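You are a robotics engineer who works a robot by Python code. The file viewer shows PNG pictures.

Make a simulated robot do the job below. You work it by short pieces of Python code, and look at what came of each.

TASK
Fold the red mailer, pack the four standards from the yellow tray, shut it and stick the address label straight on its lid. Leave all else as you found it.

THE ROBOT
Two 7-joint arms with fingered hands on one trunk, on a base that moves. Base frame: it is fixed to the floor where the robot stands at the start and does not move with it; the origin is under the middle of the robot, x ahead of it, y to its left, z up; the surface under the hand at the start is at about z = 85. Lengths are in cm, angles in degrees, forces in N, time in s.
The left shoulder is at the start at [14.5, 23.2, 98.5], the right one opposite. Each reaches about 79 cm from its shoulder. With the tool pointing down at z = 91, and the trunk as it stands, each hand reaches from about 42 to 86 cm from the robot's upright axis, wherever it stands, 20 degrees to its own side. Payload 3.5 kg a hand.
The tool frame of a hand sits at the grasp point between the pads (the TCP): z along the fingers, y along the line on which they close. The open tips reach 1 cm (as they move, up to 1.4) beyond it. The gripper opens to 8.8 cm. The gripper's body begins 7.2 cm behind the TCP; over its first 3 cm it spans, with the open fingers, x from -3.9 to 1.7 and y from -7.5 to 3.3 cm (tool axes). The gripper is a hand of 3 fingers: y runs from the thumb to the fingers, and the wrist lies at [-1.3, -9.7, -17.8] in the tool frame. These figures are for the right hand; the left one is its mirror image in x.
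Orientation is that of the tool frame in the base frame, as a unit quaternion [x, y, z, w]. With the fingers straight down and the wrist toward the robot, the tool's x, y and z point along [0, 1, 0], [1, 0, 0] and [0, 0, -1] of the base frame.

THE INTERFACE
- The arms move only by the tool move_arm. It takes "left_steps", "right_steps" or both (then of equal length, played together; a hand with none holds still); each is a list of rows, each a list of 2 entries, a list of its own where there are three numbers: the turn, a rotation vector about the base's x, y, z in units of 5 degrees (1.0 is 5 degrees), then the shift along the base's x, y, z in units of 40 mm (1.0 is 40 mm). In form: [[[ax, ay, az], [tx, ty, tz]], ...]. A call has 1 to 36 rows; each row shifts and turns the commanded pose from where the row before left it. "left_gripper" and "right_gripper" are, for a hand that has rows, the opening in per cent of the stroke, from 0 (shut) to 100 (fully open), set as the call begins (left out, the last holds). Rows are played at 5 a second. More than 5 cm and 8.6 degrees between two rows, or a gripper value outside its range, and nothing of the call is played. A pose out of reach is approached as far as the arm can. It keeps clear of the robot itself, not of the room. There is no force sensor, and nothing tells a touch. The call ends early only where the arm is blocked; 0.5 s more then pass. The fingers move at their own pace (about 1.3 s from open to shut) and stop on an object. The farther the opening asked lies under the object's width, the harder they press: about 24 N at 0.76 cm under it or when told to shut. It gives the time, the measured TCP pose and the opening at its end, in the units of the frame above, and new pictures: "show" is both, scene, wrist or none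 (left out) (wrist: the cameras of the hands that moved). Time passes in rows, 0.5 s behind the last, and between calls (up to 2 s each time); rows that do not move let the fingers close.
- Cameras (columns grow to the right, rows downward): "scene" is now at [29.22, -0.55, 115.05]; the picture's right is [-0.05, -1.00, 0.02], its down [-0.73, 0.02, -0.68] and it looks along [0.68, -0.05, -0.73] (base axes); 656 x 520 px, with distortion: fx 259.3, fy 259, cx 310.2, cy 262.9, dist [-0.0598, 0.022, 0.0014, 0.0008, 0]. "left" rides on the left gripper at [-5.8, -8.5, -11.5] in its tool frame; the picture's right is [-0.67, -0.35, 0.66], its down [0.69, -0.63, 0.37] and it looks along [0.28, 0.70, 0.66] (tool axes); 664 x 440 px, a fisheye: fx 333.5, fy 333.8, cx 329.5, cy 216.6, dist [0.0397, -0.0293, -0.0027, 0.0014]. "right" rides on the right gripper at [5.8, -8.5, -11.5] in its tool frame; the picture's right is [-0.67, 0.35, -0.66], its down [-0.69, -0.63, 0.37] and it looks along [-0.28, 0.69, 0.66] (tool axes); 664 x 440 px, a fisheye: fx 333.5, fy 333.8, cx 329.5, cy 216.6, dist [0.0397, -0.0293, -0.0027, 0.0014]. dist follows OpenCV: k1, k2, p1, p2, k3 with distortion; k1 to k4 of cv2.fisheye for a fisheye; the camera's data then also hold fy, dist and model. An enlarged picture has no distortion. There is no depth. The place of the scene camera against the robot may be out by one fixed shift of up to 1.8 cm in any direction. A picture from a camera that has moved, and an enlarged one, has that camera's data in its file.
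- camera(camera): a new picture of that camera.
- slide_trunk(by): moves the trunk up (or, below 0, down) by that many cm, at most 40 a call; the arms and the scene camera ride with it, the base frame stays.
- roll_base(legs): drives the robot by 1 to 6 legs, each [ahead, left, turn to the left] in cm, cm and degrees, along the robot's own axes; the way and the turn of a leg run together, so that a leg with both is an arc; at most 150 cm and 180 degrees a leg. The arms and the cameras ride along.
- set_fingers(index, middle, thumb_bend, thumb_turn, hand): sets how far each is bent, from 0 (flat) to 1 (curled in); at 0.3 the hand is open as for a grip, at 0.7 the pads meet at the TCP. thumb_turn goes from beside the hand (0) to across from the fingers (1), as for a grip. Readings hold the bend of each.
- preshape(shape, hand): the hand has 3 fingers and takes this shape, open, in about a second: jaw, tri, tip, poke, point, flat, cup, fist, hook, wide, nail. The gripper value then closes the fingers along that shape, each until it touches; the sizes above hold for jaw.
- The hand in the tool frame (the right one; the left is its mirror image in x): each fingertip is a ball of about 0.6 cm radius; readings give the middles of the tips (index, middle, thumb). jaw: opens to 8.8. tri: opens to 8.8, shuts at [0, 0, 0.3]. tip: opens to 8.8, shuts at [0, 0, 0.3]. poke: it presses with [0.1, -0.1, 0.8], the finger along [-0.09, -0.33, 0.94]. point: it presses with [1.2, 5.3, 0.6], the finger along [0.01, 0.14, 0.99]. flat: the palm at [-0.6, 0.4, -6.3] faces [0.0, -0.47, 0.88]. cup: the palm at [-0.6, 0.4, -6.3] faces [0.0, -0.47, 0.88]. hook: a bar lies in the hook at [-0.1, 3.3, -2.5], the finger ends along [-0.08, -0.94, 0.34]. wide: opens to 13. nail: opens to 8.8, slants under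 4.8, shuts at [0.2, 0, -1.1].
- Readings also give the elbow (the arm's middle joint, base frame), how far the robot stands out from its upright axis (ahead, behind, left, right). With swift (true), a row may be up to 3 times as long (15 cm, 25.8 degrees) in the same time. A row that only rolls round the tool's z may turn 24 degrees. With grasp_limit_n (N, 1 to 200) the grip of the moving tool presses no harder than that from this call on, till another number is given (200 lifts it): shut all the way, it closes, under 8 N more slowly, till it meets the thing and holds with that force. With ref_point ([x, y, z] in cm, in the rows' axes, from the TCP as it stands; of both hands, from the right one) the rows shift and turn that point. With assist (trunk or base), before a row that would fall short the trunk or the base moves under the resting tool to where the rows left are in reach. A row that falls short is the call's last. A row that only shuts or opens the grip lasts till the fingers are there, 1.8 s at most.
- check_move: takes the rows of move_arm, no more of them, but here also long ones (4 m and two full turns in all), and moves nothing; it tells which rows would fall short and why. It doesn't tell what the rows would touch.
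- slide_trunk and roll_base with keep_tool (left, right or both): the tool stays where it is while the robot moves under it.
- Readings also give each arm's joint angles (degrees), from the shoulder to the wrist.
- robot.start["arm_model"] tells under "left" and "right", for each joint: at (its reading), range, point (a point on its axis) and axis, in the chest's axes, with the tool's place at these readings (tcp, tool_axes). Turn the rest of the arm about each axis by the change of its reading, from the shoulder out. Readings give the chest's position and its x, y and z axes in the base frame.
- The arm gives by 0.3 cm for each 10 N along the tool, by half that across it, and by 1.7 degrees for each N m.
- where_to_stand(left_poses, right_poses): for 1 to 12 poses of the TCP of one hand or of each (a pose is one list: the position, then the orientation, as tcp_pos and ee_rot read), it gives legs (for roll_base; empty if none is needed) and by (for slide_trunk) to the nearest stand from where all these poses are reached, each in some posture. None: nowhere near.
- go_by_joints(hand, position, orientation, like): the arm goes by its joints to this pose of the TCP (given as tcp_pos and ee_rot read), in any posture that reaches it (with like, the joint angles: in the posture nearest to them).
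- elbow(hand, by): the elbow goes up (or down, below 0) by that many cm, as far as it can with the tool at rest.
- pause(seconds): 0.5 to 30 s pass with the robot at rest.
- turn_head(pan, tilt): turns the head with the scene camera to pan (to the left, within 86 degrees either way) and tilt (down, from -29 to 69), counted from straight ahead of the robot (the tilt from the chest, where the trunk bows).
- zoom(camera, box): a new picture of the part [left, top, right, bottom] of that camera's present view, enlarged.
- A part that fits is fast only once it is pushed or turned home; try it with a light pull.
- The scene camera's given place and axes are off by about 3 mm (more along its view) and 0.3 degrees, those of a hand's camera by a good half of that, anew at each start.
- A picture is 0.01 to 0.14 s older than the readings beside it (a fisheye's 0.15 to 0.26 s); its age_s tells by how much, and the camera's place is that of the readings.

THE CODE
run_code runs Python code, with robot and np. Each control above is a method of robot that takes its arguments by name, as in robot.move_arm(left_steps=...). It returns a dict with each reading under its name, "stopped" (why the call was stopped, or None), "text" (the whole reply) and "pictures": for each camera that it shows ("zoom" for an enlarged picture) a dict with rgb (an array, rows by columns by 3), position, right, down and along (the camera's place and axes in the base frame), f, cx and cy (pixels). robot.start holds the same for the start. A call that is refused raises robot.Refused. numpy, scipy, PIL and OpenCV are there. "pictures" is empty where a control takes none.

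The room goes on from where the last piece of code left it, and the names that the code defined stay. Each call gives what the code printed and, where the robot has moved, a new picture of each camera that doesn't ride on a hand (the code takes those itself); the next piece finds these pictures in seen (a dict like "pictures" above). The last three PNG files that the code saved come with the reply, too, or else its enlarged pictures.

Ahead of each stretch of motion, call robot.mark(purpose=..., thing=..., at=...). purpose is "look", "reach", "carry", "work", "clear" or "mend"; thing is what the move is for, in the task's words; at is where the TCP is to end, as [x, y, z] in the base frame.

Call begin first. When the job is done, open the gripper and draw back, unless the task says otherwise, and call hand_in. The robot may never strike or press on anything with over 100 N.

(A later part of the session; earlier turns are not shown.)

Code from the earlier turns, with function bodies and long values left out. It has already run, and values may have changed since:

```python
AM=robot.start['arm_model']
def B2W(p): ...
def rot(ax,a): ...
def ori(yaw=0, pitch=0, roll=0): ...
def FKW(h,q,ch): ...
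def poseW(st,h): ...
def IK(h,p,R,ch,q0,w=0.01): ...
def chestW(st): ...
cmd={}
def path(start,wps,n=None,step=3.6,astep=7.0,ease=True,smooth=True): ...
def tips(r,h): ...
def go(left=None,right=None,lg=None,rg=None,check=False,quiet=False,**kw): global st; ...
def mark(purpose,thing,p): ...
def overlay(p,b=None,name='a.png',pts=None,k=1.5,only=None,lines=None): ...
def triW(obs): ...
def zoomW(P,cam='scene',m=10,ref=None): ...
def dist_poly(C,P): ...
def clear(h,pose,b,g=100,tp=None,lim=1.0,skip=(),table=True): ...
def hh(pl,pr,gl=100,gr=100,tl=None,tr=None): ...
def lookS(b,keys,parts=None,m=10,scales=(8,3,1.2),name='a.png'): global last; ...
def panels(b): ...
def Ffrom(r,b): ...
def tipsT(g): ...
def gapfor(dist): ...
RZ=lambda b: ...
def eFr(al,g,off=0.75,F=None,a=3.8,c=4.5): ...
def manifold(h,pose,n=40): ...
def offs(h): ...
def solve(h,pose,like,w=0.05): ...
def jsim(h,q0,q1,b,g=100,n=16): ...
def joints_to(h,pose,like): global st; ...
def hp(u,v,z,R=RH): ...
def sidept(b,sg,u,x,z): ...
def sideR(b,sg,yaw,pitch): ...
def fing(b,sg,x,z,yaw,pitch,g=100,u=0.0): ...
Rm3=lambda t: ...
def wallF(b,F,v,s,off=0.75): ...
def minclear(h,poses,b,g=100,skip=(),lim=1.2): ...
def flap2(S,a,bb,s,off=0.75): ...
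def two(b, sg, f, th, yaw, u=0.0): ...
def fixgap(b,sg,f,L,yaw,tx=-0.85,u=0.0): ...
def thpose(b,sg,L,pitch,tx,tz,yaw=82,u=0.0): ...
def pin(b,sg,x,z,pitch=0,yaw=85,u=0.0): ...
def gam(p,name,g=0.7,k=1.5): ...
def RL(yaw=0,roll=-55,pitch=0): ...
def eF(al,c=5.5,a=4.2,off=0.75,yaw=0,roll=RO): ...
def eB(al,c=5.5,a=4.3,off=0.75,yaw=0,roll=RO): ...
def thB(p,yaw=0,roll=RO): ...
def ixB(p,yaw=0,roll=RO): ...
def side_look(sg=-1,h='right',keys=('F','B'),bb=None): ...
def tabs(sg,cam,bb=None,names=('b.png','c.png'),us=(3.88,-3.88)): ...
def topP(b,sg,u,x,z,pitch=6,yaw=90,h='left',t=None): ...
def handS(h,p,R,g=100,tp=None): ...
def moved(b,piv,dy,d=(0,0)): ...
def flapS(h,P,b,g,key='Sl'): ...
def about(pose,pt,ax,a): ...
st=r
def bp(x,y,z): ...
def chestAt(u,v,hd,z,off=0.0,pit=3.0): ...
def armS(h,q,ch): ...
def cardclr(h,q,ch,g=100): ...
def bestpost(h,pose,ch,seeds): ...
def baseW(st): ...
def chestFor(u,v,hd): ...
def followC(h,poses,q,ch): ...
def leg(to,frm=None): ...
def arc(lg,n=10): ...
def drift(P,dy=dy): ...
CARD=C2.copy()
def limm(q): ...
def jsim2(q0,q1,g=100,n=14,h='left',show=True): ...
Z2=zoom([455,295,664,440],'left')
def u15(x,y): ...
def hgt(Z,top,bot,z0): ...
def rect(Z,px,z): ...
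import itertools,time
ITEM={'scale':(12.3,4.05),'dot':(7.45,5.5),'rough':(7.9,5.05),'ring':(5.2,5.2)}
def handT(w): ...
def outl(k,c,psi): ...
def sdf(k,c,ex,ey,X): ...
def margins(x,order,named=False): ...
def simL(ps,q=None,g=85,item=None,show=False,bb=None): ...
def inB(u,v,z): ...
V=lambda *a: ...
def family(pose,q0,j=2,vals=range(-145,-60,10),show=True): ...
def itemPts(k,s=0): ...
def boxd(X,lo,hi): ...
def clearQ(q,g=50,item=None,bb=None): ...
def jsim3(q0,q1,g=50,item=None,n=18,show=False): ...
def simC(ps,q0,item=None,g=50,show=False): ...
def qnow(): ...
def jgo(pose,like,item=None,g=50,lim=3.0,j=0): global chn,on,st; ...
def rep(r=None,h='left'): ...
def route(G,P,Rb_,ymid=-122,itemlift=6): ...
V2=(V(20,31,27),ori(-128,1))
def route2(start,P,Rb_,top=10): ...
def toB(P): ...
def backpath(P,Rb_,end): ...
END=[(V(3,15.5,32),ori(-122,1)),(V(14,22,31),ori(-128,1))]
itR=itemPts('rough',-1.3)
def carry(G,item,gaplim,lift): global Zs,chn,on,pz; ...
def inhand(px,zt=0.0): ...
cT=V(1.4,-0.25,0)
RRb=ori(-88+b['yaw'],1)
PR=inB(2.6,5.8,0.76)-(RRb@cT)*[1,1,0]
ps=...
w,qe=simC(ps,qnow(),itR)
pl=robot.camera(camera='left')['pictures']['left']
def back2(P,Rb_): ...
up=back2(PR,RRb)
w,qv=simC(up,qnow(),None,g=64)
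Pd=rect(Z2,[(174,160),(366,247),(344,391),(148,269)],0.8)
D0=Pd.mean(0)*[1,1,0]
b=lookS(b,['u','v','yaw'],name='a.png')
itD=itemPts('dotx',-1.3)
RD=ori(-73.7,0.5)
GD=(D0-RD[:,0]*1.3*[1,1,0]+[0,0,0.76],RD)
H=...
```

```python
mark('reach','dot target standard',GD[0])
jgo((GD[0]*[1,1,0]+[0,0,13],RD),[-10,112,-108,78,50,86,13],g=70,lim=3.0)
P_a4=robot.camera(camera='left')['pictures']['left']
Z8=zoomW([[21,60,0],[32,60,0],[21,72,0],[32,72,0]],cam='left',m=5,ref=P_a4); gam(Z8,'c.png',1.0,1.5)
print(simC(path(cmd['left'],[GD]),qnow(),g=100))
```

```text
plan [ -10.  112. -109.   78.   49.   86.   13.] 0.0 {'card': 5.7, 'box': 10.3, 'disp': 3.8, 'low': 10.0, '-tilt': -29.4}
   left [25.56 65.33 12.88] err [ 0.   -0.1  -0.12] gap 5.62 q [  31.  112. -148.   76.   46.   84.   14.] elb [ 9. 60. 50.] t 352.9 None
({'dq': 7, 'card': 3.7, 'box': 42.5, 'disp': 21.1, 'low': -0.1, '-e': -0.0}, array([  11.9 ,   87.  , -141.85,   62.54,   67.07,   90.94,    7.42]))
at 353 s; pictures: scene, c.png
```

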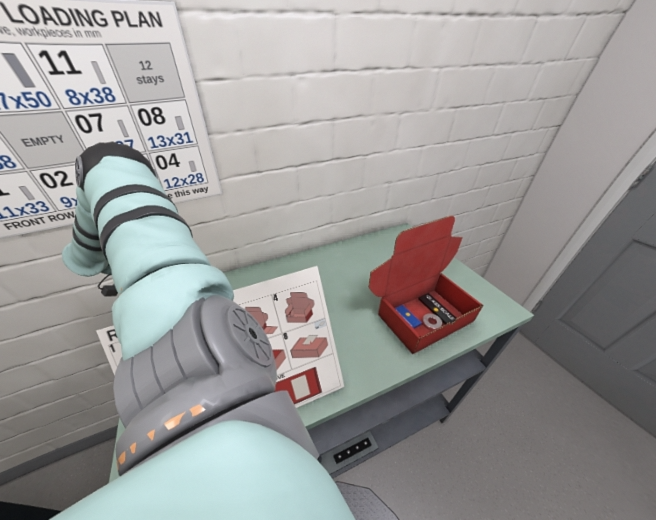

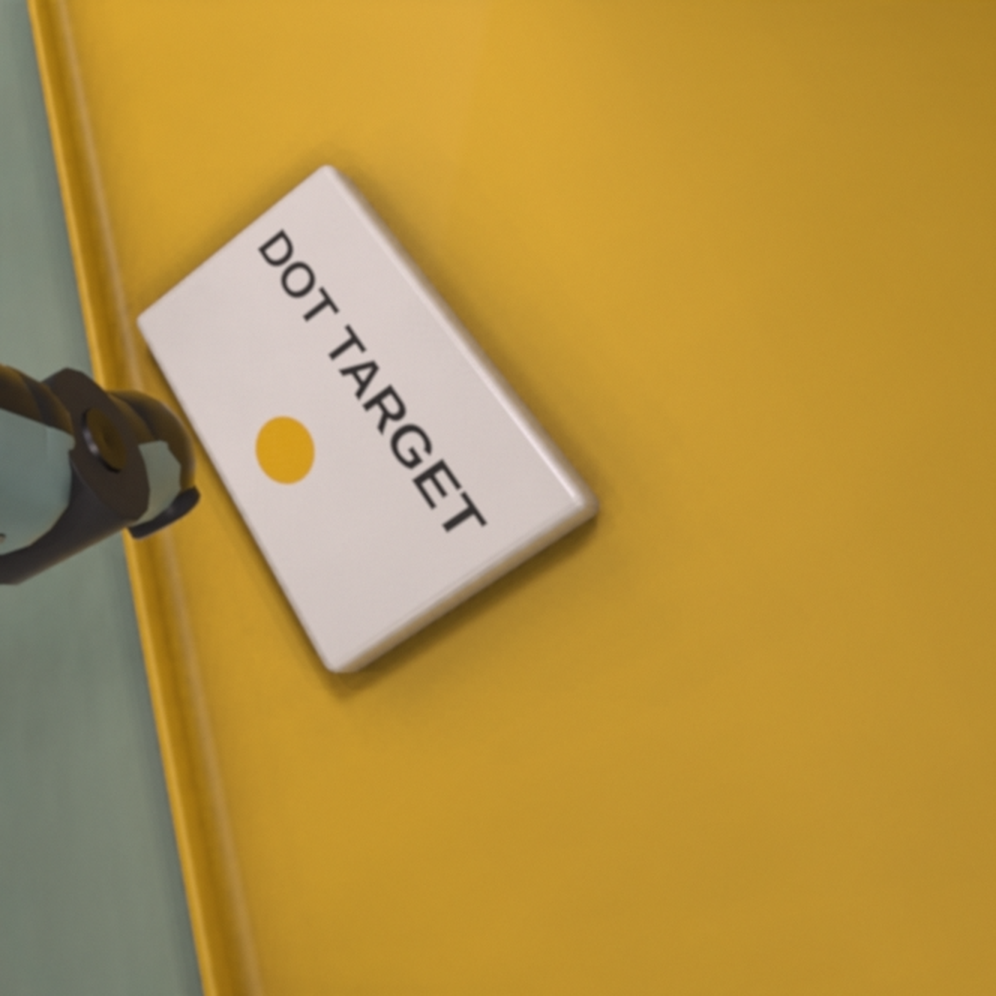

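```python
print(triW([(Z2,u15(249,294)),(Z8,u15(285,450))]))
Pd=rect(Z8,[(325,163),(586,508),(333,674),(135,318)],0.75); D1=Pd.mean(0)*[1,1,0]
assert np.linalg.norm(D1-D0)<0.5
D=(D1*2+D0)/3; GD=(D-RD[:,0]*1.2*[1,1,0]+[0,0,0.72],RD); print(GD[0])
go(left=path(cmd['left'],[(GD[0]+[0,0,3],RD),GD],step=2.6),lg=100,quiet=True); rep(); print(tips(st,'left'))
assert B2W(st['left_elbow'])[2]>34.5 and abs(poseW(st,'left')[0][2]-0.72)<0.3
go(left=[GD],lg=55,grasp_limit_n=12,quiet=True); rep(); print(tips(st,'left'))
Z=zoomW([[21,60,0],[32,60,0],[21,72,0],[32,72,0]],cam='left',m=8); gam(Z,'a.png',0.9,1.3)
```

```text
(array([28.1 , 66.4 ,  0.34]), [0.02, 0.02])
[[25.16, 61.5], [23.13, 68.77], [28.28, 70.22], [30.37, 62.97]] c [26.74 65.86  0.75] sides [7.55 5.36 7.55 5.41] dir01 105.9
[25.61 65.5   0.72]
   left [25.56 65.52  0.63] err [-0.05  0.02 -0.09] gap 8.76 q [   4.   90. -127.   62.   62.   86.   10.] elb [10. 60. 38.] t 355.2 None
[[26.44 60.67  0.44]
 [27.79 60.91  0.32]
 [24.23 70.31  0.44]]
   left [25.55 65.51  0.66] err [-0.06  0.01 -0.06] gap 7.17 q [   4.   90. -127.   62.   62.   86.   10.] elb [10. 60. 38.] t 356.4 None
[[26.22 61.42  0.4 ]
 [27.73 61.78  0.37]
 [24.31 69.39  0.35]]
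at 356 s; pictures: scene, a.png
```

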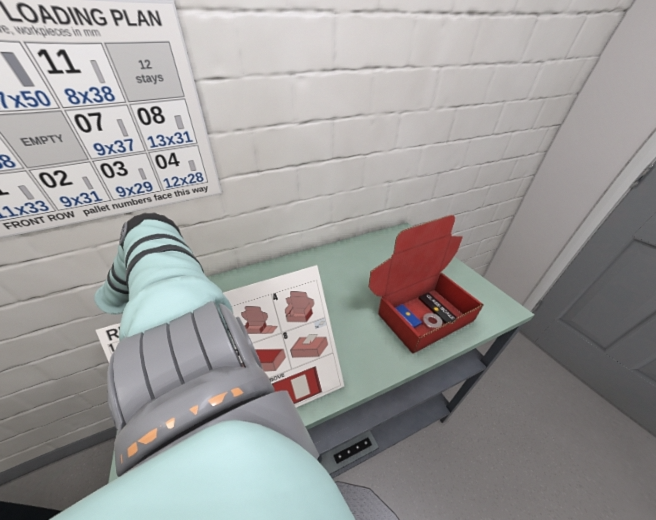

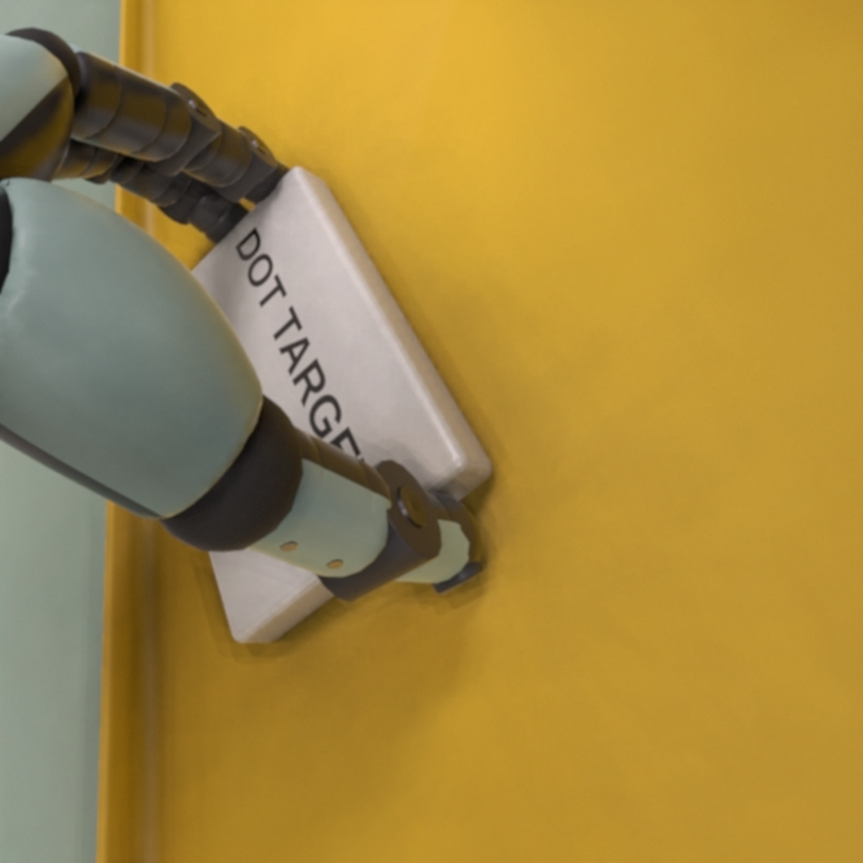

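```python
chn=chestW(st); on=offs('left')
LF=(V(24,61,17),ori(-112,0.5))
w0,q0=simC(path(GD,[(GD[0]+[0,0,4],RD),LF]),qnow(),itD,g=85); q1,e=family(V2,[120,121,-132,76,-65,88,74],j=0,vals=(120,),show=False)[0]; print(w0,jsim3(q0,q1,item=itD,g=85))
mark('carry','dot target standard',PR+[0,-1,1])
go(left=[(GD[0]+[0,0,0.6],RD),(GD[0]+[0,0,1.6],RD),(GD[0]+[0,0,2.6],RD)],quiet=True); rep(); print(tips(st,'left'))
Zb=zoomW([[21,60,2],[32,60,2],[21,72,2],[32,72,2]],cam='left',m=8); gam(Zb,'a.png',0.9,1.3)
```

```text
{'dq': 8, 'card': 5.2, 'disp': 18.6, 'low': 1.5, '-e': -0.0, 'box': 42.4} {'card': 9.3, 'box': 17.9, 'disp': 8.1, 'low': 14.6, '-tilt': -13.9}
   left [25.47 65.53  3.4 ] err [-0.14  0.03  0.08] gap 7.17 q [   3.   95. -124.   67.   59.   85.   10.] elb [10. 60. 41.] t 357.4 None
[[26.14 61.44  3.14]
 [27.55 61.79  3.1 ]
 [24.22 69.41  3.09]]
at 357 s; pictures: scene, a.png
```

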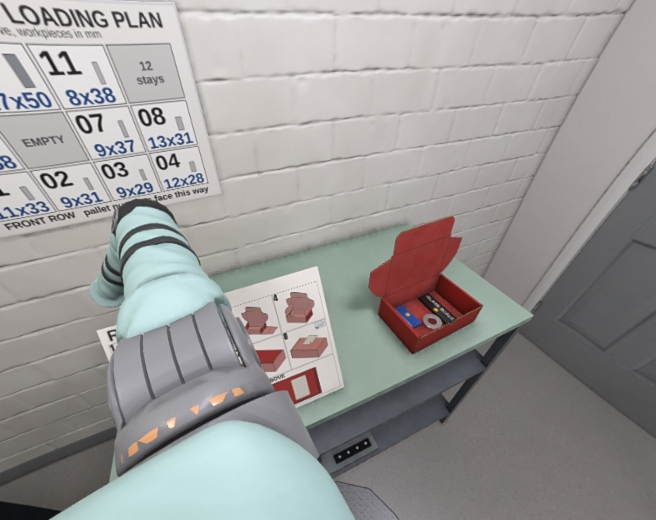

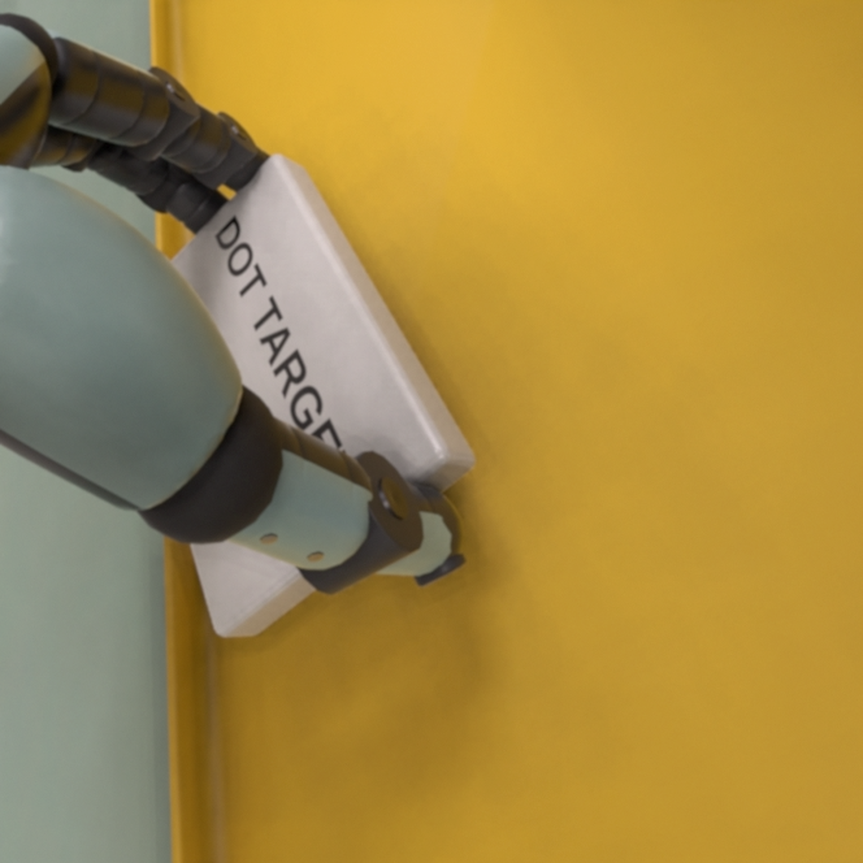

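```python
chn=chestW(st); on=offs('left')
ps=path(V2,[(V(13,22,31),ori(-124,1)),(V(3,16,32),ori(-122,1)),(V(-6,10.5,28),ori(-121,1))],step=3.8); print(simC(ps,q1,itD,g=85))
carry((GD[0]+[0,0,2],ori(-80,.5)),itD,(6.9,7.7),(V(23.5,59,18),ori(-120,1)))
b=lookS(b,['u','v','yaw'],name='a.png')
pl=robot.camera(camera='left')['pictures']['left']; overlay(pl,b,'b.png')
```

```text
({'dq': 8, 'card': 9.5, 'box': 4.2, 'disp': 17.9, 'low': 26.7, '-e': -0.0}, array([ 119.77,   88.3 , -128.8 ,  105.37,  -63.19,   36.32,  147.88]))
   left [23.52 59.04 17.96] err [ 0.02  0.04 -0.04] gap 7.06 q [  11.  119. -110.   71.    5.   96.   -1.] elb [ 8. 59. 52.] t 359.6 None
plan [ 125.  121. -136.   76.  -66.   87.   74.] 0.0 {'card': 9.5, 'box': 18.2, 'disp': 9.1, 'low': 16.0, '-tilt': -11.5}
   left [20.15 30.93 26.9 ] err [ 0.15 -0.07 -0.1 ] gap 7.09 q [ 116.  120. -129.   77.  -63.   86.   72.] elb [ 8. 60. 48.] t 362.5 None
{'dq': 8, 'card': 9.5, 'box': 4.2, 'disp': 17.9, 'low': 26.7, '-e': -0.0} [ 117.   90. -124.  106.  -68.   39.  151.]
   left [-6.05 10.4  27.94] err [-0.05 -0.1  -0.06] gap 7.09 q [ 113.   91. -118.  106.  -70.   40.  150.] elb [ 7. 45. 54.] t 365.3 None
plan [ 104.   60. -139.   85.    1.   16.  104.] 0.0 {'card': 14.7, 'box': 3.4, 'disp': 24.8, 'low': 12.9, '-tilt': -6.2}
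   left [-7.61  2.17 14.07] err [-0.01 -0.03  0.07] gap 7.09 q [ 104.   61. -138.   84.   -2.   16.  105.] elb [ 0. 32. 51.] t 367.0 None
fit {'u': -2.68, 'v': -0.06, 'yaw': 1.59} med px 1.86
at 367 s; pictures: scene, c.png, a.png, b.png
```

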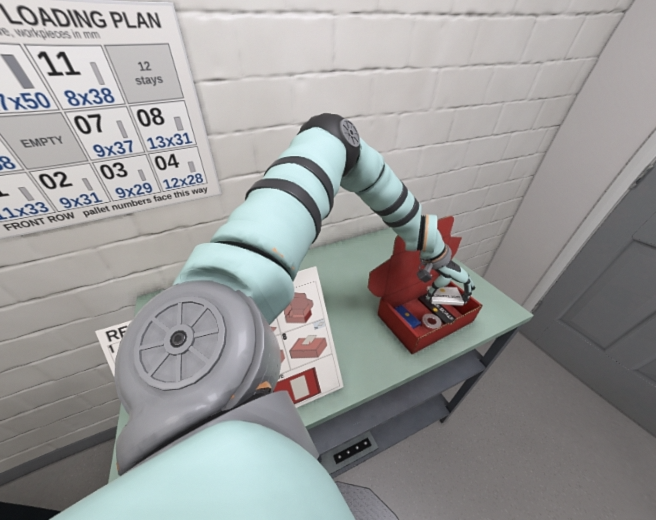

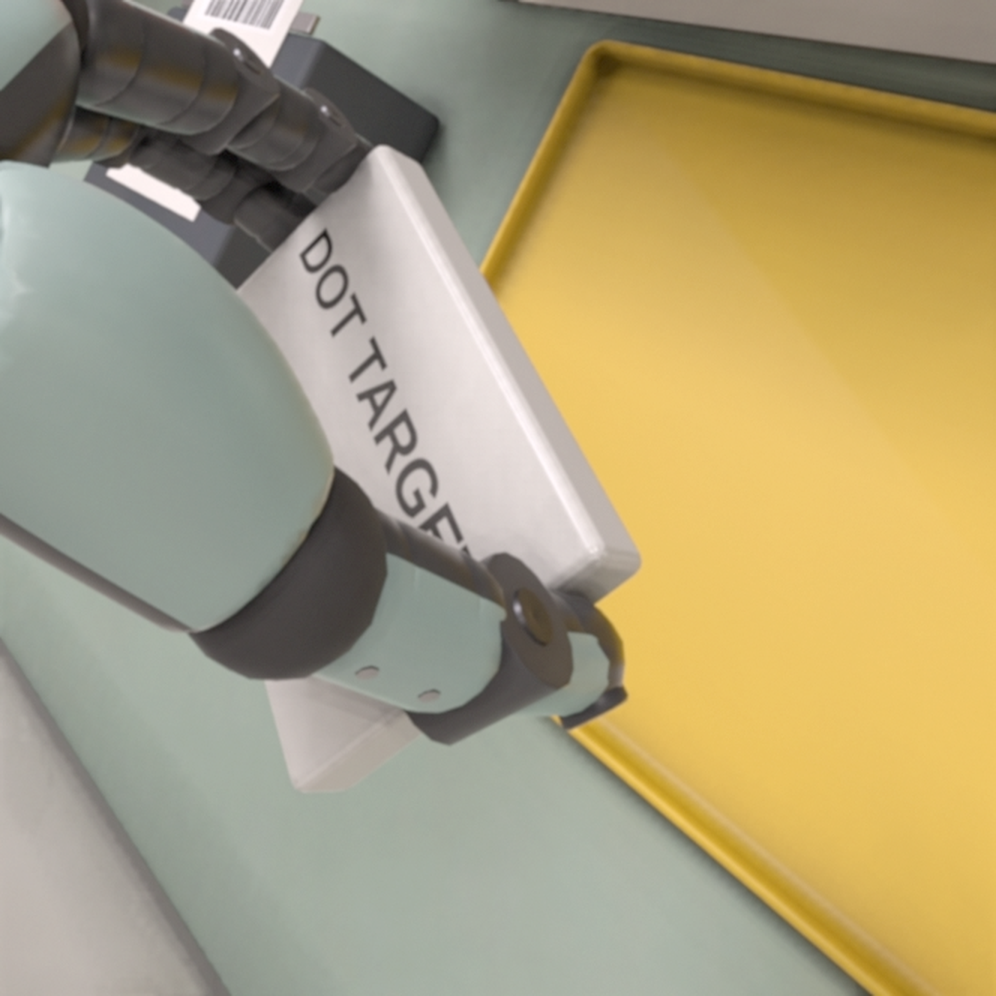

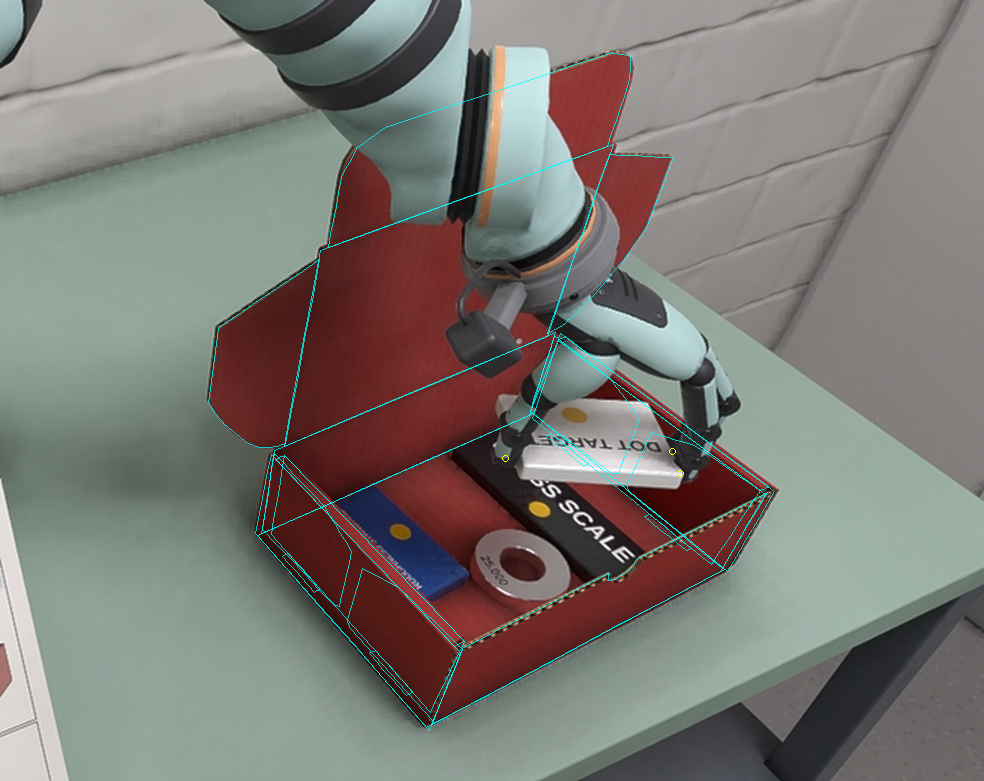

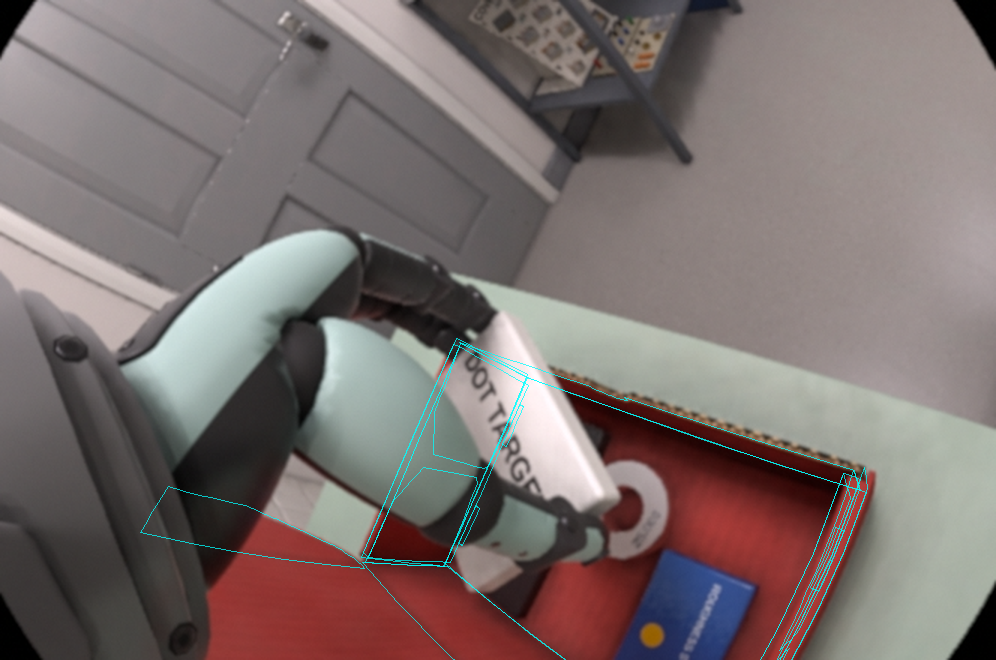

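```python
cT,da=inhand([(378,145),(603,557),(300,792)],0.0)
cT=V(1.2,cT[1] if abs(cT[1])<0.4 else 0,0)
RDb=ori(-87+b['yaw'],0.5); PD=inB(2.85,4.7,1.70)-(RDb@cT)*[1,1,0]; print(toB(PD))
ps=path(cmd['left'],[(V(-5,2.4,11.5),ori(-100,1)),(PD*[1,1,0]+[-1.0,-0.8,9],ori(-88,1)),(PD+[-0.2,0,4],RDb),(PD+[0,0,1.0],RDb)],astep=6,step=3)+[(PD+[0,0,.5],RDb),(PD+[0,0,.2],RDb),(PD,RDb)]
w,qe=simC(ps,qnow(),itD,g=85); print(w,qe.round()); print(minclear('left',ps,b,92,skip=('base',),lim=1.2)); go(left=ps,check=True)
assert w['card']>4 and w['dq']<15
go(left=ps,quiet=True); rep(); print(toB(tips(st,'left')))
pl=robot.camera(camera='left')['pictures']['left']; gam(pl,'a.png',0.7,1.5)
Z=zoomW([inB(-3,-2,0),inB(7,-2,0),inB(-3,10,0),inB(7,10,3)],m=5); gam(Z,'b.png',0.7,1.5)
```

```text
[[-1.22, 4.03, 0.07], [-1.09, -3.72, -0.06], [4.26, -3.66, -0.06]] [1.52 0.18 0.  ] 0.7 7.75 5.35
[1.64 4.82 1.7 ]
{'dq': 6, 'card': 6.3, 'box': 3.0, 'disp': 14.1, 'low': 0.7, '-e': -0.0} [  86.   58. -135.   82.   12.  -15.  129.]
{'th/al': (1.1, 6), 'thtip/al': (0.79, 6), 'th/bl': (0.86, 7), 'thtip/bl': (0.65, 7), 'th/eBl': (1.15, 7), 'thtip/eBl': (0.94, 7), 'wrist/Wl': (0.87, 11)}
12 rows: every row is in reach
left fingertips at the last pose, as now bent (base frame): [[48.6, -3.2, 86.9], [50.0, -3.8, 87.0], [51.7, 4.4, 87.0]]
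   left [-1.17  4.77  1.76] err [ 0.01 -0.04  0.06] gap 7.02 q [  85.   58. -133.   82.   14.  -16.  126.] elb [ 1. 31. 43.] t 369.9 None
[[1.38 0.8  1.41]
 [2.69 0.75 1.51]
 [1.36 8.97 1.36]]
at 370 s; pictures: scene, a.png, b.png
```

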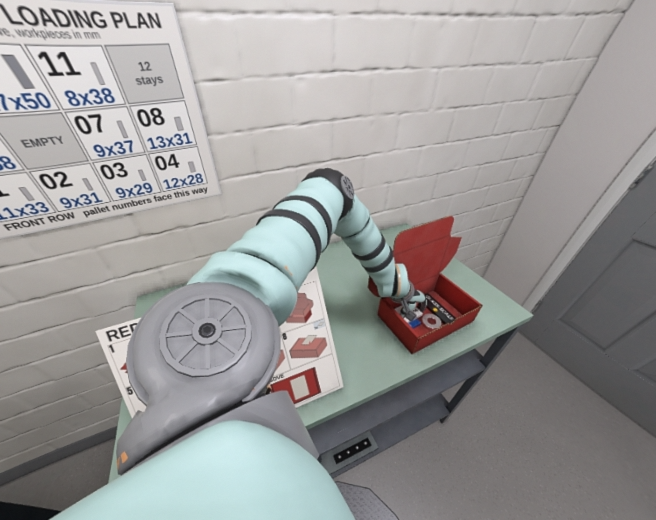

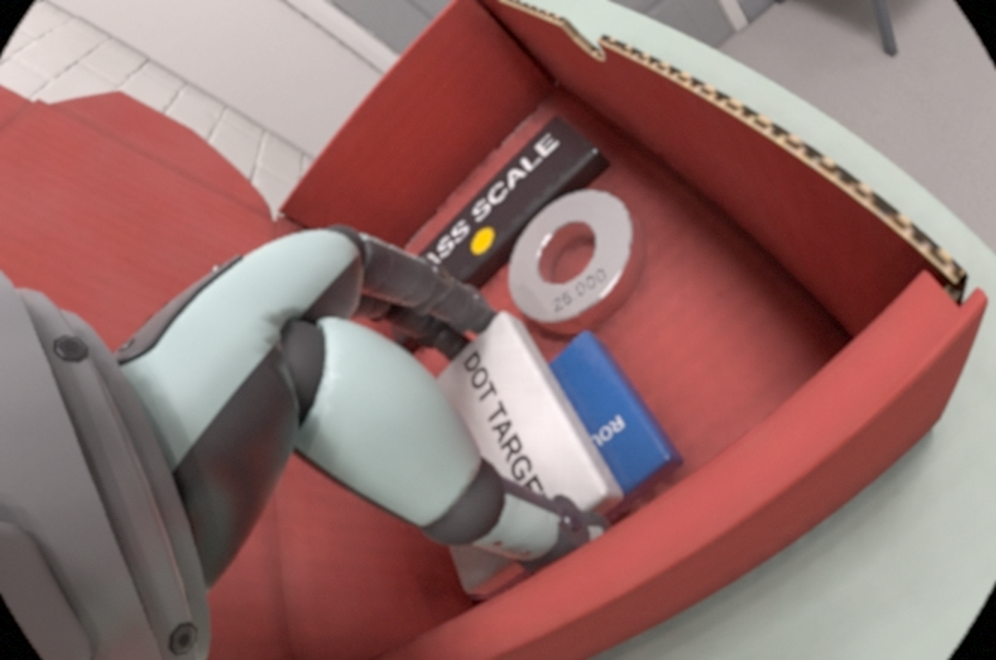

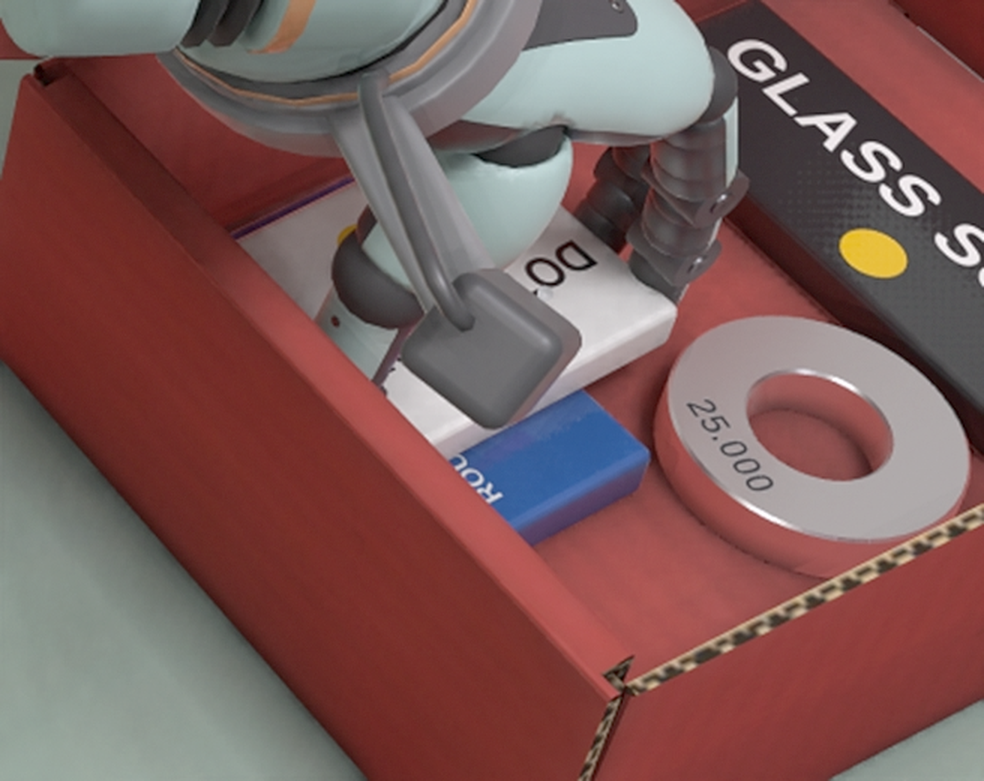

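```python
b0=dict(b,u=0,v=0,yaw=0)
for k in ('L','T','Wl','F'): print(k,panels(b0)[k].round(2).tolist())
print(baseW(st), st['robot x, y, heading'], {k:v for k,v in st.items() if 'stand' in k or 'out' in k})
```

```text
L [[7.7, -10.45, 6.92], [8.01, -10.45, 21.32], [8.01, 10.45, 21.32], [7.7, 10.45, 6.92]]
T [[8.01, -9.96, 21.32], [8.1, -9.96, 25.62], [8.14, -9.3, 27.22], [8.15, -7.7, 27.87], [8.15, 7.7, 27.87], [8.14, 9.3, 27.22], [8.1, 9.96, 25.62], [8.01, 9.96, 21.32]]
Wl [[7.7, 10.4, 7.12], [7.7, 11.4, 7.27], [7.71, 12.4, 7.77], [7.73, 13.4, 8.62], [7.76, 14.4, 9.92], [7.79, 15.4, 11.22], [7.83, 16.55, 13.22], [7.95, 16.55, 18.52], [7.99, 10.4, 20.67]]
F [[-7.35, -11.15, -0.27], [-7.38, -11.15, 6.76], [-7.38, -1.05, 6.76], [-7.37, -0.8, 6.03], [-7.37, 0.0, 5.68], [-7.37, 0.8, 6.03], [-7.38, 1.05, 6.76], [-7.38, 11.15, 6.76], [-7.35, 11.15, -0.27]]
(np.float64(-43.68963864287074), np.float64(53.63927919135087), -82.22) [30.22, 61.94, -105.1] {"left joints allow a turn about the tool's z of": [80.0, -130.0], 'stands out': [60.3, 25.5, 49.3, 55.5]}
at 370 s; pictures: none, as the robot has not moved
```

```python
def lidframe(bb,al=None):
    P=panels(dict(bb,L=bb['L']))['L']; Hc=(P[0]+P[3])/2; ev=(P[3]-P[0])/np.linalg.norm(P[3]-P[0]); eu=np.cross(ev,[0,0,1.])
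    if al is None: s=(P[1]-P[0])/np.linalg.norm(P[1]-P[0]); al=np.degrees(np.arctan2(-s@eu,s[2]))
    a=np.radians(al); s=-eu*np.sin(a)+V(0,0,1)*np.cos(a); n=-eu*np.cos(a)-V(0,0,1)*np.sin(a)
    return Hc,ev,s,n,al
print(lidframe(b)[4], lidframe(dict(b,L=30))[4], lidframe(dict(b,L=-30))[4])
def wingpose(bb,sg,th,al,lam,S=10.6,d=4.3,lead=0,back=0):
    Hc,ev,s,n,_=lidframe(bb,al); t=np.radians(th); w=sg*ev*np.cos(t)+n*np.sin(t)
    P=Hc+s*S+sg*ev*10.4+w*d
    t=np.radians(th+lead); w=sg*ev*np.cos(t)+n*np.sin(t); m=n*np.cos(t)-sg*ev*np.sin(t); l=np.radians(lam)
    z=-(s*np.cos(l)+w*np.sin(l)); R=np.c_[np.cross(m,z),m,z]
    return (P-z*(0.3+back),R)
def wingpath(bb,sg,l0,l1,l2,thE=97,alE=55,a0=-1.2):
    ps=[wingpose(bb,sg,0,a0,l0,back=k) for k in (9,6,3)]
    ps+=[wingpose(bb,sg,t*thE,a0,l0+(l1-l0)*t) for t in np.linspace(0,1,11)]
    ps+=[wingpose(bb,sg,thE,a0+(alE-a0)*t,l1+(l2-l1)*t) for t in np.linspace(0,1,8)[1:]]
    return ps
lo_,hi_=np.array(AM['left']['range']).T
def margin(h,q):
    lo,hi=np.array(AM[h]['range']).T; return np.minimum(q-lo,hi-q).min()
sd=[[24,93,-17,105,147,-81,-29],[90,40,-90,60,-40,100,0],[60,40,-30,60,-90,100,20],[90,40,-90,60,140,-100,-100],[70,60,-60,60,-60,110,20]]
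for (u,dz) in ((-55,0),(-50,0),(-50,-8),(-46,0)):
    c,Rc=chestFor(u,0,0); chh=(c+[0,0,dz],Rc)
    for lam in ((0,0,0),(25,25,0)):
        ps=wingpath(b,1,*lam); out=[]
        for s_ in sd:
            q,e=IK('left',ps[0][0],ps[0][1],chh,s_,0.02)
            if e>0.1: continue
            qs=followC('left',ps,q,chh); out.append((round(max(e for _,e in qs),2),round(min(margin('left',q) for q,_ in qs)),round(min(cardclr('left',q,chh,30) for q,_ in qs),1),[qs[i][0].round().astype(int).tolist() for i in (0,3,13,-1)]))
        print(u,dz,lam); [print('    ',o) for o in sorted(out,key=lambda o:(o[0],-o[1]))[:3]]
```

```text
-1.242267077381604 27.2527590695734 -32.74724093042661
-55 0 (0, 0, 0)
-55 0 (25, 25, 0)
-50 0 (0, 0, 0)
-50 0 (25, 25, 0)
-50 -8 (0, 0, 0)
-50 -8 (25, 25, 0)
-46 0 (0, 0, 0)
     (np.float64(0.01), 6, np.float64(5.6), [[107, 22, -130, 34, -79, 147, -38], [97, 19, -126, 32, -76, 134, -29], [106, 53, -120, 96, -33, 32, 106], [91, 42, -138, 128, -12, -82, 98]])
     (np.float64(1.23), 2, np.float64(5.6), [[100, 26, -104, 35, -110, 158, -39], [90, 22, -96, 32, -110, 144, -29], [53, 44, -40, 96, -119, 88, 122], [-10, 8, -16, 127, -162, 60, 73]])
     (np.float64(1.23), 2, np.float64(5.6), [[103, 25, -114, 35, -97, 152, -37], [93, 22, -109, 32, -95, 139, -28], [74, 56, -75, 96, -87, 58, 129], [-10, 8, -16, 127, -162, 60, 73]])
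-46 0 (25, 25, 0)
     (np.float64(0.01), 9, np.float64(0.5), [[100, 39, -116, 43, -72, 137, -43], [92, 32, -112, 40, -67, 125, -35], [118, 49, -136, 115, -13, -10, 99], [89, 44, -135, 128, -13, -80, 95]])
     (np.float64(1.44), 2, np.float64(0.5), [[89, 41, -83, 44, -106, 150, -42], [81, 33, -78, 40, -105, 138, -34], [40, 41, -33, 114, -146, 84, 124], [-10, 7, -16, 127, -162, 60, 73]])
     (np.float64(1.44), 2, np.float64(0.5), [[93, 41, -97, 44, -90, 143, -41], [85, 33, -92, 40, -88, 131, -33], [63, 59, -65, 115, -129, 53, 150], [-10, 7, -16, 127, -162, 60, 73]])
at 370 s; pictures: none, as the robot has not moved
```

```python
def hpose(bb,sg,P,psi,inc,back=0):
    Rz=rot('z',bb['yaw']); s,c=np.sin(np.radians(psi)),np.cos(np.radians(psi)); i=np.radians(inc)
    z=Rz@V(c*np.cos(i),-sg*s*np.cos(i),-np.sin(i)); y=Rz@V(s,sg*c,0); R=np.c_[np.cross(y,z),y,z]
    return (P-z*(0.3+back),R)
def wpt(bb,sg,th,al,S=10.3,d=4.6):
    Hc,ev,s,n,_=lidframe(bb,al); t=np.radians(th); return Hc+s*S+sg*ev*10.4+(sg*ev*np.cos(t)+n*np.sin(t))*d
def Lof(bb,al): return al+1.5+1.242   # panel parameter L for a lid angle al from upright
def wpath(bb,sg,p0=68,p1=22,i0=20,i1=20,i2=5,thE=96,alE=55,a0=-1.2):
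    out=[(hpose(bb,sg,wpt(bb,sg,0,a0),p0,i0,k),0,a0) for k in (6,3)]
    out+=[(hpose(bb,sg,wpt(bb,sg,t*thE,a0),p0+(p1-p0)*t,i0+(i1-i0)*t),t*thE,a0) for t in np.linspace(0,1,9)]
    out+=[(hpose(bb,sg,wpt(bb,sg,thE,a0+(alE-a0)*t),p1,i1+(i2-i1)*t),thE,a0+(alE-a0)*t) for t in np.linspace(0,1,7)[1:]]
    return out
WL=wpath(b,1); WR=wpath(b,-1)
for (pl_,th,al),(pr_,_,_) in zip(WL,WR):
    bb=dict(b,Wl=th,Wr=th,L=Lof(b,al)); nm,C,Rr=handS('left',pl_[0],pl_[1],0)
    print(round(th),round(al),pl_[0].round(1),{k:v for k,v in clear('left',pl_,bb,0,lim=1.2).items() if 'tip/W' not in k},'hh',hh(pl_,pr_)[0],'card',(dist_poly(C,CARD)-Rr).min().round(1))
sdL=[[24,93,-17,105,147,-81,-29],[20,30,-30,100,60,-60,60],[20,30,-30,100,-60,60,-60],[0,40,-30,100,100,-60,120],[10,20,-10,100,-100,60,0],[10,20,-10,100,100,-60,0],[30,30,-30,90,0,-40,100],[30,30,-30,90,0,40,100]]
for (u,dz) in ((-56,0),(-56,-10),(-62,-5)):
    c,Rc=chestFor(u,0,0); chh=(c+[0,0,dz],Rc); ps=[p for p,_,_ in WL]; out=[]
    for s_ in sdL:
        q,e=IK('left',ps[0][0],ps[0][1],chh,s_,0.02)
        if e>0.1: continue
        qs=followC('left',ps,q,chh); out.append((round(float(max(e for _,e in qs)),2),round(min(margin('left',q) for q,_ in qs)),round(float(min(cardclr('left',q,chh,30) for q,_ in qs)),1),[qs[i][0].round().astype(int).tolist() for i in (0,10,-1)]))
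    print(u,dz,FKW('left',q,chh)[2][1].round()); [print('    ',o) for o in sorted(out,key=lambda o:(o[0],-o[1]))[:5]]
```

```text
0 -1 [ 2.4 20.6 19.4] {} hh 35.8 card 2.1
0 -1 [ 3.6 18.  18.3] {'idx/Wl': 0.92} hh 30.5 card 4.4
0 -1 [ 4.7 15.4 17.3] {'idx/Wl': 0.14, 'mid/Wl': 0.03, 'th/Wl': 0.37} hh 25.3 card 5.9
12 -1 [ 3.7 15.3 17.3] {'idx/Wl': 0.19, 'mid/Wl': 0.13, 'th/Wl': 0.33} hh 24.2 card 7.2
24 -1 [ 2.8 14.9 17.4] {'idx/Wl': 0.23, 'mid/Wl': 0.22, 'th/Wl': 0.27} hh 22.7 card 7.9
36 -1 [ 1.9 14.4 17.4] {'idx/Wl': 0.26, 'mid/Wl': 0.29, 'th/Wl': 0.2} hh 20.9 card 9.0
48 -1 [ 1.2 13.7 17.4] {'idx/Wl': 0.28, 'mid/Wl': 0.36, 'th/Wl': 0.12} hh 18.9 card 10.3
60 -1 [ 0.7 12.9 17.4] {'idx/Wl': 0.28, 'mid/Wl': 0.41, 'th/Wl': 0.03} hh 16.6 card 11.9
72 -1 [ 0.3 12.  17.4] {'idx/Wl': 0.28, 'mid/Wl': 0.45, 'th/Wl': -0.08} hh 14.2 card 13.5
84 -1 [ 0.1 11.  17.4] {'idx/Wl': 0.26, 'mid/Wl': 0.47, 'th/Wl': -0.25} hh 9.7 card 15.1
96 -1 [ 0.1 10.  17.4] {'idx/Wl': 0.23, 'mid/Wl': 0.48, 'th/Wl': -0.4} hh 5.2 card 16.6
96 8 [-1.5 10.  16.6] {'idx/Wl': 0.24, 'mid/Wl': 0.48, 'th/Wl': -0.44} hh 5.5 card 17.0
96 18 [-3.  10.  15.4] {'idx/Wl': 0.24, 'mid/Wl': 0.48, 'th/Wl': -0.45} hh 5.8 card 17.2
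96 27 [-4.3  9.9 14.1] {'idx/Wl': 0.24, 'mid/Wl': 0.47, 'th/Wl': -0.44} hh 6.1 card 17.4
96 36 [-5.3  9.9 12.6] {'idx/Wl': 0.25, 'mid/Wl': 0.47, 'th/Wl': -0.43} hh 6.2 card 17.4
96 46 [-6.1  9.9 10.9] {'idx/Wl': 0.25, 'mid/Wl': 0.46, 'th/Wl': -0.42} hh 6.2 card 17.4
96 55 [-6.6  9.9  9.1] {'mid/eFl': 1.1, 'mid/Sl': 0.6, 'midtip/Sl': 0.95, 'mid/al': 0.6, 'midtip/al': 0.68, 'mid/bl': 0.63, 'midtip/bl': 0.68, 'idx/Wl': 0.26, 'mid/Wl': 0.46, 'th/Wl': -0.4} hh 6.2 card 17.2
-56 0 [-53.  24.  41.]
     (0.0, 2, 2.1, [[45, 65, -60, 96, 162, 13, -15], [51, 32, -68, 102, 126, 113, -47], [39, 28, -80, 94, 99, 115, -25]])
     (0.74, 2, 2.1, [[21, 31, -6, 95, 66, -43, 68], [13, -21, -9, 100, -43, -55, 128], [-6, -21, -13, 94, -89, -29, 170]])
     (0.74, 2, 2.1, [[24, 42, -18, 95, 62, -32, 78], [13, -21, -9, 100, -43, -55, 128], [-6, -21, -13, 94, -89, -29, 170]])
     (0.74, 2, 2.1, [[32, 56, -38, 95, 43, -17, 106], [17, -7, -20, 100, -32, -70, 144], [-6, -21, -13, 94, -89, -29, 170]])
     (0.74, 2, 2.1, [[22, 13, 11, 95, 66, -60, 58], [13, -21, -9, 100, -43, -55, 128], [-6, -21, -13, 94, -89, -29, 170]])
-56 -10 [-52.  24.  31.]
     (0.0, 10, 2.1, [[29, 36, -3, 103, 67, -57, 86], [26, -11, -15, 109, -22, -84, 132], [5, -1, -31, 110, -49, -64, 162]])
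     (0.0, 8, 2.1, [[29, 30, 1, 103, 67, -63, 83], [25, -15, -13, 109, -25, -80, 128], [3, -5, -28, 110, -52, -59, 159]])
     (0.0, 2, 2.1, [[30, 46, -13, 103, 65, -47, 93], [28, -4, -20, 110, -16, -91, 141], [9, 6, -35, 110, -43, -74, 170]])
     (0.0, 2, 2.1, [[30, 19, 11, 103, 66, -74, 77], [23, -21, -9, 109, -30, -74, 121], [0, -11, -24, 110, -57, -51, 153]])
     (0.01, 2, 2.1, [[37, 61, -30, 103, 57, -32, 107], [32, 6, -27, 110, -6, -100, 154], [9, 6, -36, 111, -42, -74, 170]])
-62 -5 [-58.  24.  36.]
     (0.0, 3, 2.1, [[35, 32, -8, 83, 70, -45, 69], [29, -20, 0, 92, -37, -59, 125], [8, -15, -13, 91, -71, -40, 164]])
     (0.0, 2, 2.1, [[64, 64, -74, 85, 162, 7, 0], [78, 36, -90, 93, 154, 105, -26], [69, 29, -103, 92, 125, 123, -11]])
     (0.0, 2, 2.1, [[35, 19, 8, 83, 67, -59, 61], [30, -21, 1, 92, -38, -59, 124], [8, -15, -13, 91, -71, -40, 163]])
     (0.01, 3, 2.1, [[37, 42, -21, 83, 71, -35, 76], [30, -13, -7, 92, -31, -66, 133], [11, -7, -20, 91, -62, -50, 169]])
     (0.01, 2, 2.1, [[40, 47, -28, 83, 70, -29, 80], [31, -9, -11, 92, -28, -70, 137], [11, -6, -21, 91, -61, -52, 170]])
at 370 s; pictures: none, as the robot has not moved
```

```python
print({k:robot.start[k] for k in robot.start if 'chest' in k}, {k:st[k] for k in st if 'chest' in k or 'trunk' in k})
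def wpt(bb,sg,th,al,S=10.2,d=4.9):
    Hc,ev,s,n,_=lidframe(bb,al); t=np.radians(th); return Hc+s*S+sg*ev*10.4+(sg*ev*np.cos(t)+n*np.sin(t))*d
res=[]; t0=time.time()
for (u,dz) in ((-52,-10),(-58,-10),(-52,-17),(-58,-17),(-64,-17)):
    c,Rc=chestFor(u,0,0); chh=(c+[0,0,dz],Rc)
    for i0,i2 in ((35,20),(20,5),(5,0)):
        ps=[p for p,_,_ in wpath(b,1,p0=66,p1=19,i0=i0,i1=i0,i2=i2,thE=94,alE=52)]; out=[]
        for s_ in ([29,36,-3,103,67,-57,86],[29,20,10,103,67,-70,70],[45,65,-60,96,150,13,-15]):
            q,e=IK('left',ps[0][0],ps[0][1],chh,s_,0.02)
            if e>0.1: continue
            qs=followC('left',ps,q,chh); out.append((round(float(max(e for _,e in qs)),2),round(min(margin('left',q) for q,_ in qs)),[qs[i][0].round().astype(int).tolist() for i in (0,10,-1)],FKW('left',qs[-1][0],chh)[2][3].round().tolist()))
        out=sorted(out,key=lambda o:(o[0],-o[1])); print(u,dz,i0,out[0] if out else None)
```

```text
{'chest position': [8.51, -0.02, 97.8], 'chest axes': [[0.9283, -0.0001, -0.3719], [0.0, 1.0, -0.0003], [0.3719, 0.0003, 0.9283]]} {'trunk travel left (down, up)': [-33.8, 11.6], 'chest position': [30.38, 63.42, 126.45], 'chest axes': [[-0.2604, -0.9647, -0.0392], [0.9655, -0.2606, 0.0001], [-0.0103, -0.0378, 0.9992]]}
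-52 -10 35 (0.0, 12, [[32, 25, 6, 115, 65, -95, 95], [30, -10, -20, 115, -7, -116, 137], [10, 5, -39, 121, -25, -98, 160]], [-44.0, 24.0, 1.0])
-52 -10 20 (0.0, 5, [[22, 36, -1, 114, 63, -61, 93], [20, -12, -21, 117, -26, -90, 135], [1, 1, -37, 116, -51, -73, 167]], [-48.0, 23.0, 1.0])
-52 -10 5 (0.0, 11, [[30, 69, -40, 111, 152, 17, -3], [38, 25, -52, 116, 100, 118, -63], [27, 26, -63, 115, 84, 118, -49]], [-35.0, 33.0, 6.0])
-58 -10 35 (0.0, 12, [[39, 23, 5, 100, 61, -88, 86], [38, -11, -12, 102, -10, -106, 134], [15, -1, -30, 110, -26, -88, 153]], [-47.0, 22.0, 2.0])
-58 -10 20 (0.0, 8, [[31, 34, -4, 99, 64, -57, 86], [29, -13, -13, 104, -26, -83, 135], [9, -4, -28, 106, -50, -66, 164]], [-50.0, 20.0, 1.0])
-58 -10 5 (0.0, 7, [[39, 62, -45, 97, 157, 10, -4], [49, 29, -56, 104, 113, 113, -50], [38, 28, -65, 105, 95, 116, -40]], [-36.0, 33.0, 9.0])
-52 -17 35 (0.0, 2, [[42, 50, -8, 114, 75, -85, 112], [47, 5, -24, 117, 33, -153, 170], [25, 11, -42, 128, -2, -125, 170]], [-36.0, 26.0, -3.0])
-52 -17 20 (0.0, 10, [[31, 25, 11, 116, 69, -86, 96], [32, -11, -19, 120, -15, -106, 136], [10, 4, -39, 125, -36, -90, 162]], [-43.0, 24.0, -6.0])
-52 -17 5 (0.0, 4, [[21, 32, 4, 115, 65, -53, 93], [19, -19, -18, 120, -38, -72, 131], [-1, -10, -32, 122, -55, -63, 152]], [-49.0, 17.0, -6.0])
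-58 -17 35 (0.0, 12, [[48, 28, 5, 99, 68, -97, 95], [49, -4, -13, 103, 7, -125, 144], [27, 6, -33, 117, -8, -110, 160]], [-40.0, 24.0, -3.0])
-58 -17 20 (0.0, 10, [[39, 23, 11, 102, 66, -80, 88], [38, -13, -10, 107, -19, -95, 132], [15, -3, -29, 114, -38, -77, 155]], [-47.0, 20.0, -5.0])
-58 -17 5 (0.0, 2, [[30, 32, 1, 100, 67, -48, 85], [29, -21, -7, 107, -39, -65, 131], [7, -16, -21, 112, -55, -55, 148]], [-51.0, 14.0, -5.0])
-64 -17 35 (0.0, 19, [[56, 25, 5, 82, 63, -88, 84], [56, -4, -7, 88, 1, -111, 138], [32, 1, -24, 105, -13, -97, 152]], [-44.0, 21.0, -1.0])
-64 -17 20 (0.0, 9, [[47, 35, -5, 85, 69, -60, 85], [48, -4, -11, 93, -12, -93, 142], [27, 2, -27, 102, -32, -79, 163]], [-47.0, 22.0, -3.0])
-64 -17 5 (0.0, 2, [[61, 64, -60, 85, 162, 6, 6], [81, 38, -80, 95, 143, 112, -30], [76, 36, -93, 102, 123, 130, -25]], [-32.0, 32.0, 19.0])
at 370 s; pictures: none, as the robot has not moved
```

```python
chn=chestW(st); on=offs('left')
STN=(-61,0.0,1.0); DZ=-15
cN,RN=chestFor(*STN); chN=(cN+[0,0,DZ],RN)
def pre(sg): return hpose(dict(yaw=1.0),sg,V(-8,sg*22.5,22),55,30)
QP={}
for h,sg in (('left',1),('right',-1)):
    ps=path(pre(sg),[p for p,_,_ in wpath(b,sg,p0=66,p1=19,i0=30,i1=30,i2=15,thE=94,alE=52)])
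    q,e=IK(h,*pre(sg),chN,[42,25,5,100,65,-85,88],0.02); qs=followC(h,ps,q,chN); QP[h]=q
    print(h,q.round(),round(e,2),max(e for _,e in qs).round(2),min(margin(h,q) for q,_ in qs).round(),qs[-1][0].round(), FKW(h,q,chn)[0].round())
up=path(cmd['left'],[(PD*[1,1,0]+[-0.3,-0.1,6],RDb),(PD*[1,1,0]+[-1.5,-1.2,9.5],ori(-90,1)),(V(-6,2.4,13),ori(-98,1)),(V(-13,3,22),ori(-95,1))],step=4.0)
w,qu=simC(up,qnow(),None,g=92); print(w,qu.round(),minclear('left',up,b,92,skip=('base',),lim=1.0))
print(jsim3(qu,QP['left'],g=92,show=True,n=10))
qr=np.array(st['right_joint angles'],float)
for t in np.linspace(0,1,6): p_,R_,pts=FKW('right',qr*(1-t)+QP['right']*t,chn); print(p_.round(),pts[3].round())
```

```text
left [  36.   28.    8.  122.   65. -104.  113.] 0.0 0.0 15.0 [ 24.  -0. -28. 108. -24. -88. 154.] [-15.   4.  37.]
right [  34.   30.    9.  123.   67. -104.  113.] 0.0 0.0 17.0 [ 22.   1. -25. 110. -22. -85. 151.] [-60.  -2.  37.]
{'dq': 22, 'card': 7.2, 'disp': 15.2, 'low': 2.7, '-e': -0.0, 'box': 3.0} [ 124.   57. -145.  103.   73.  -17.   79.] {'thtip/eBl': (0.96, 0), 'th/bl': (0.88, 0), 'thtip/bl': (0.67, 0), 'thtip/al': (0.88, 1)}
0.0 [-13.   3.  22.] tilt 1 {'card': 22.7, 'box': 13.9, 'disp': 31.4, 'low': 21.2}
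0.11 [-22.   4.  20.] tilt 3 {'card': 23.7, 'box': 16.3, 'disp': 37.4, 'low': 18.5}
0.22 [-31.   6.  19.] tilt 8 {'card': 22.3, 'box': 22.1, 'disp': 38.8, 'low': 18.0}
0.33 [-38.   7.  21.] tilt 14 {'card': 19.0, 'box': 22.7, 'disp': 36.0, 'low': 19.9}
0.44 [-43.   8.  25.] tilt 22 {'card': 15.4, 'box': 19.4, 'disp': 31.9, 'low': 23.3}
0.56 [-45.   8.  30.] tilt 31 {'card': 11.7, 'box': 17.1, 'disp': 27.8, 'low': 27.9}
0.67 [-42.   7.  34.] tilt 40 {'card': 8.4, 'box': 15.4, 'disp': 23.7, 'low': 32.7}
0.78 [-36.   4.  38.] tilt 49 {'card': 5.6, 'box': 13.7, 'disp': 20.0, 'low': 36.3}
0.89 [-27.   3.  39.] tilt 56 {'card': 3.3, 'box': 14.1, 'disp': 16.8, 'low': 37.6}
1.0 [-15.   4.  37.] tilt 60 {'card': 1.4, 'box': 15.9, 'disp': 14.3, 'low': 35.3}
{'card': 1.4, 'box': 13.7, 'disp': 14.3, 'low': 18.0, '-tilt': -60.0}
[-54.  19.  23.] [-90.  27.  37.]
[-51.  16.  26.] [-88.  26.  33.]
[-50.  12.  29.] [-86.  26.  30.]
[-51.   7.  33.] [-83.  26.  27.]
[-54.   3.  36.] [-81.  26.  24.]
[-60.  -2.  37.] [-78.  28.  21.]
at 370 s; pictures: none, as the robot has not moved
```

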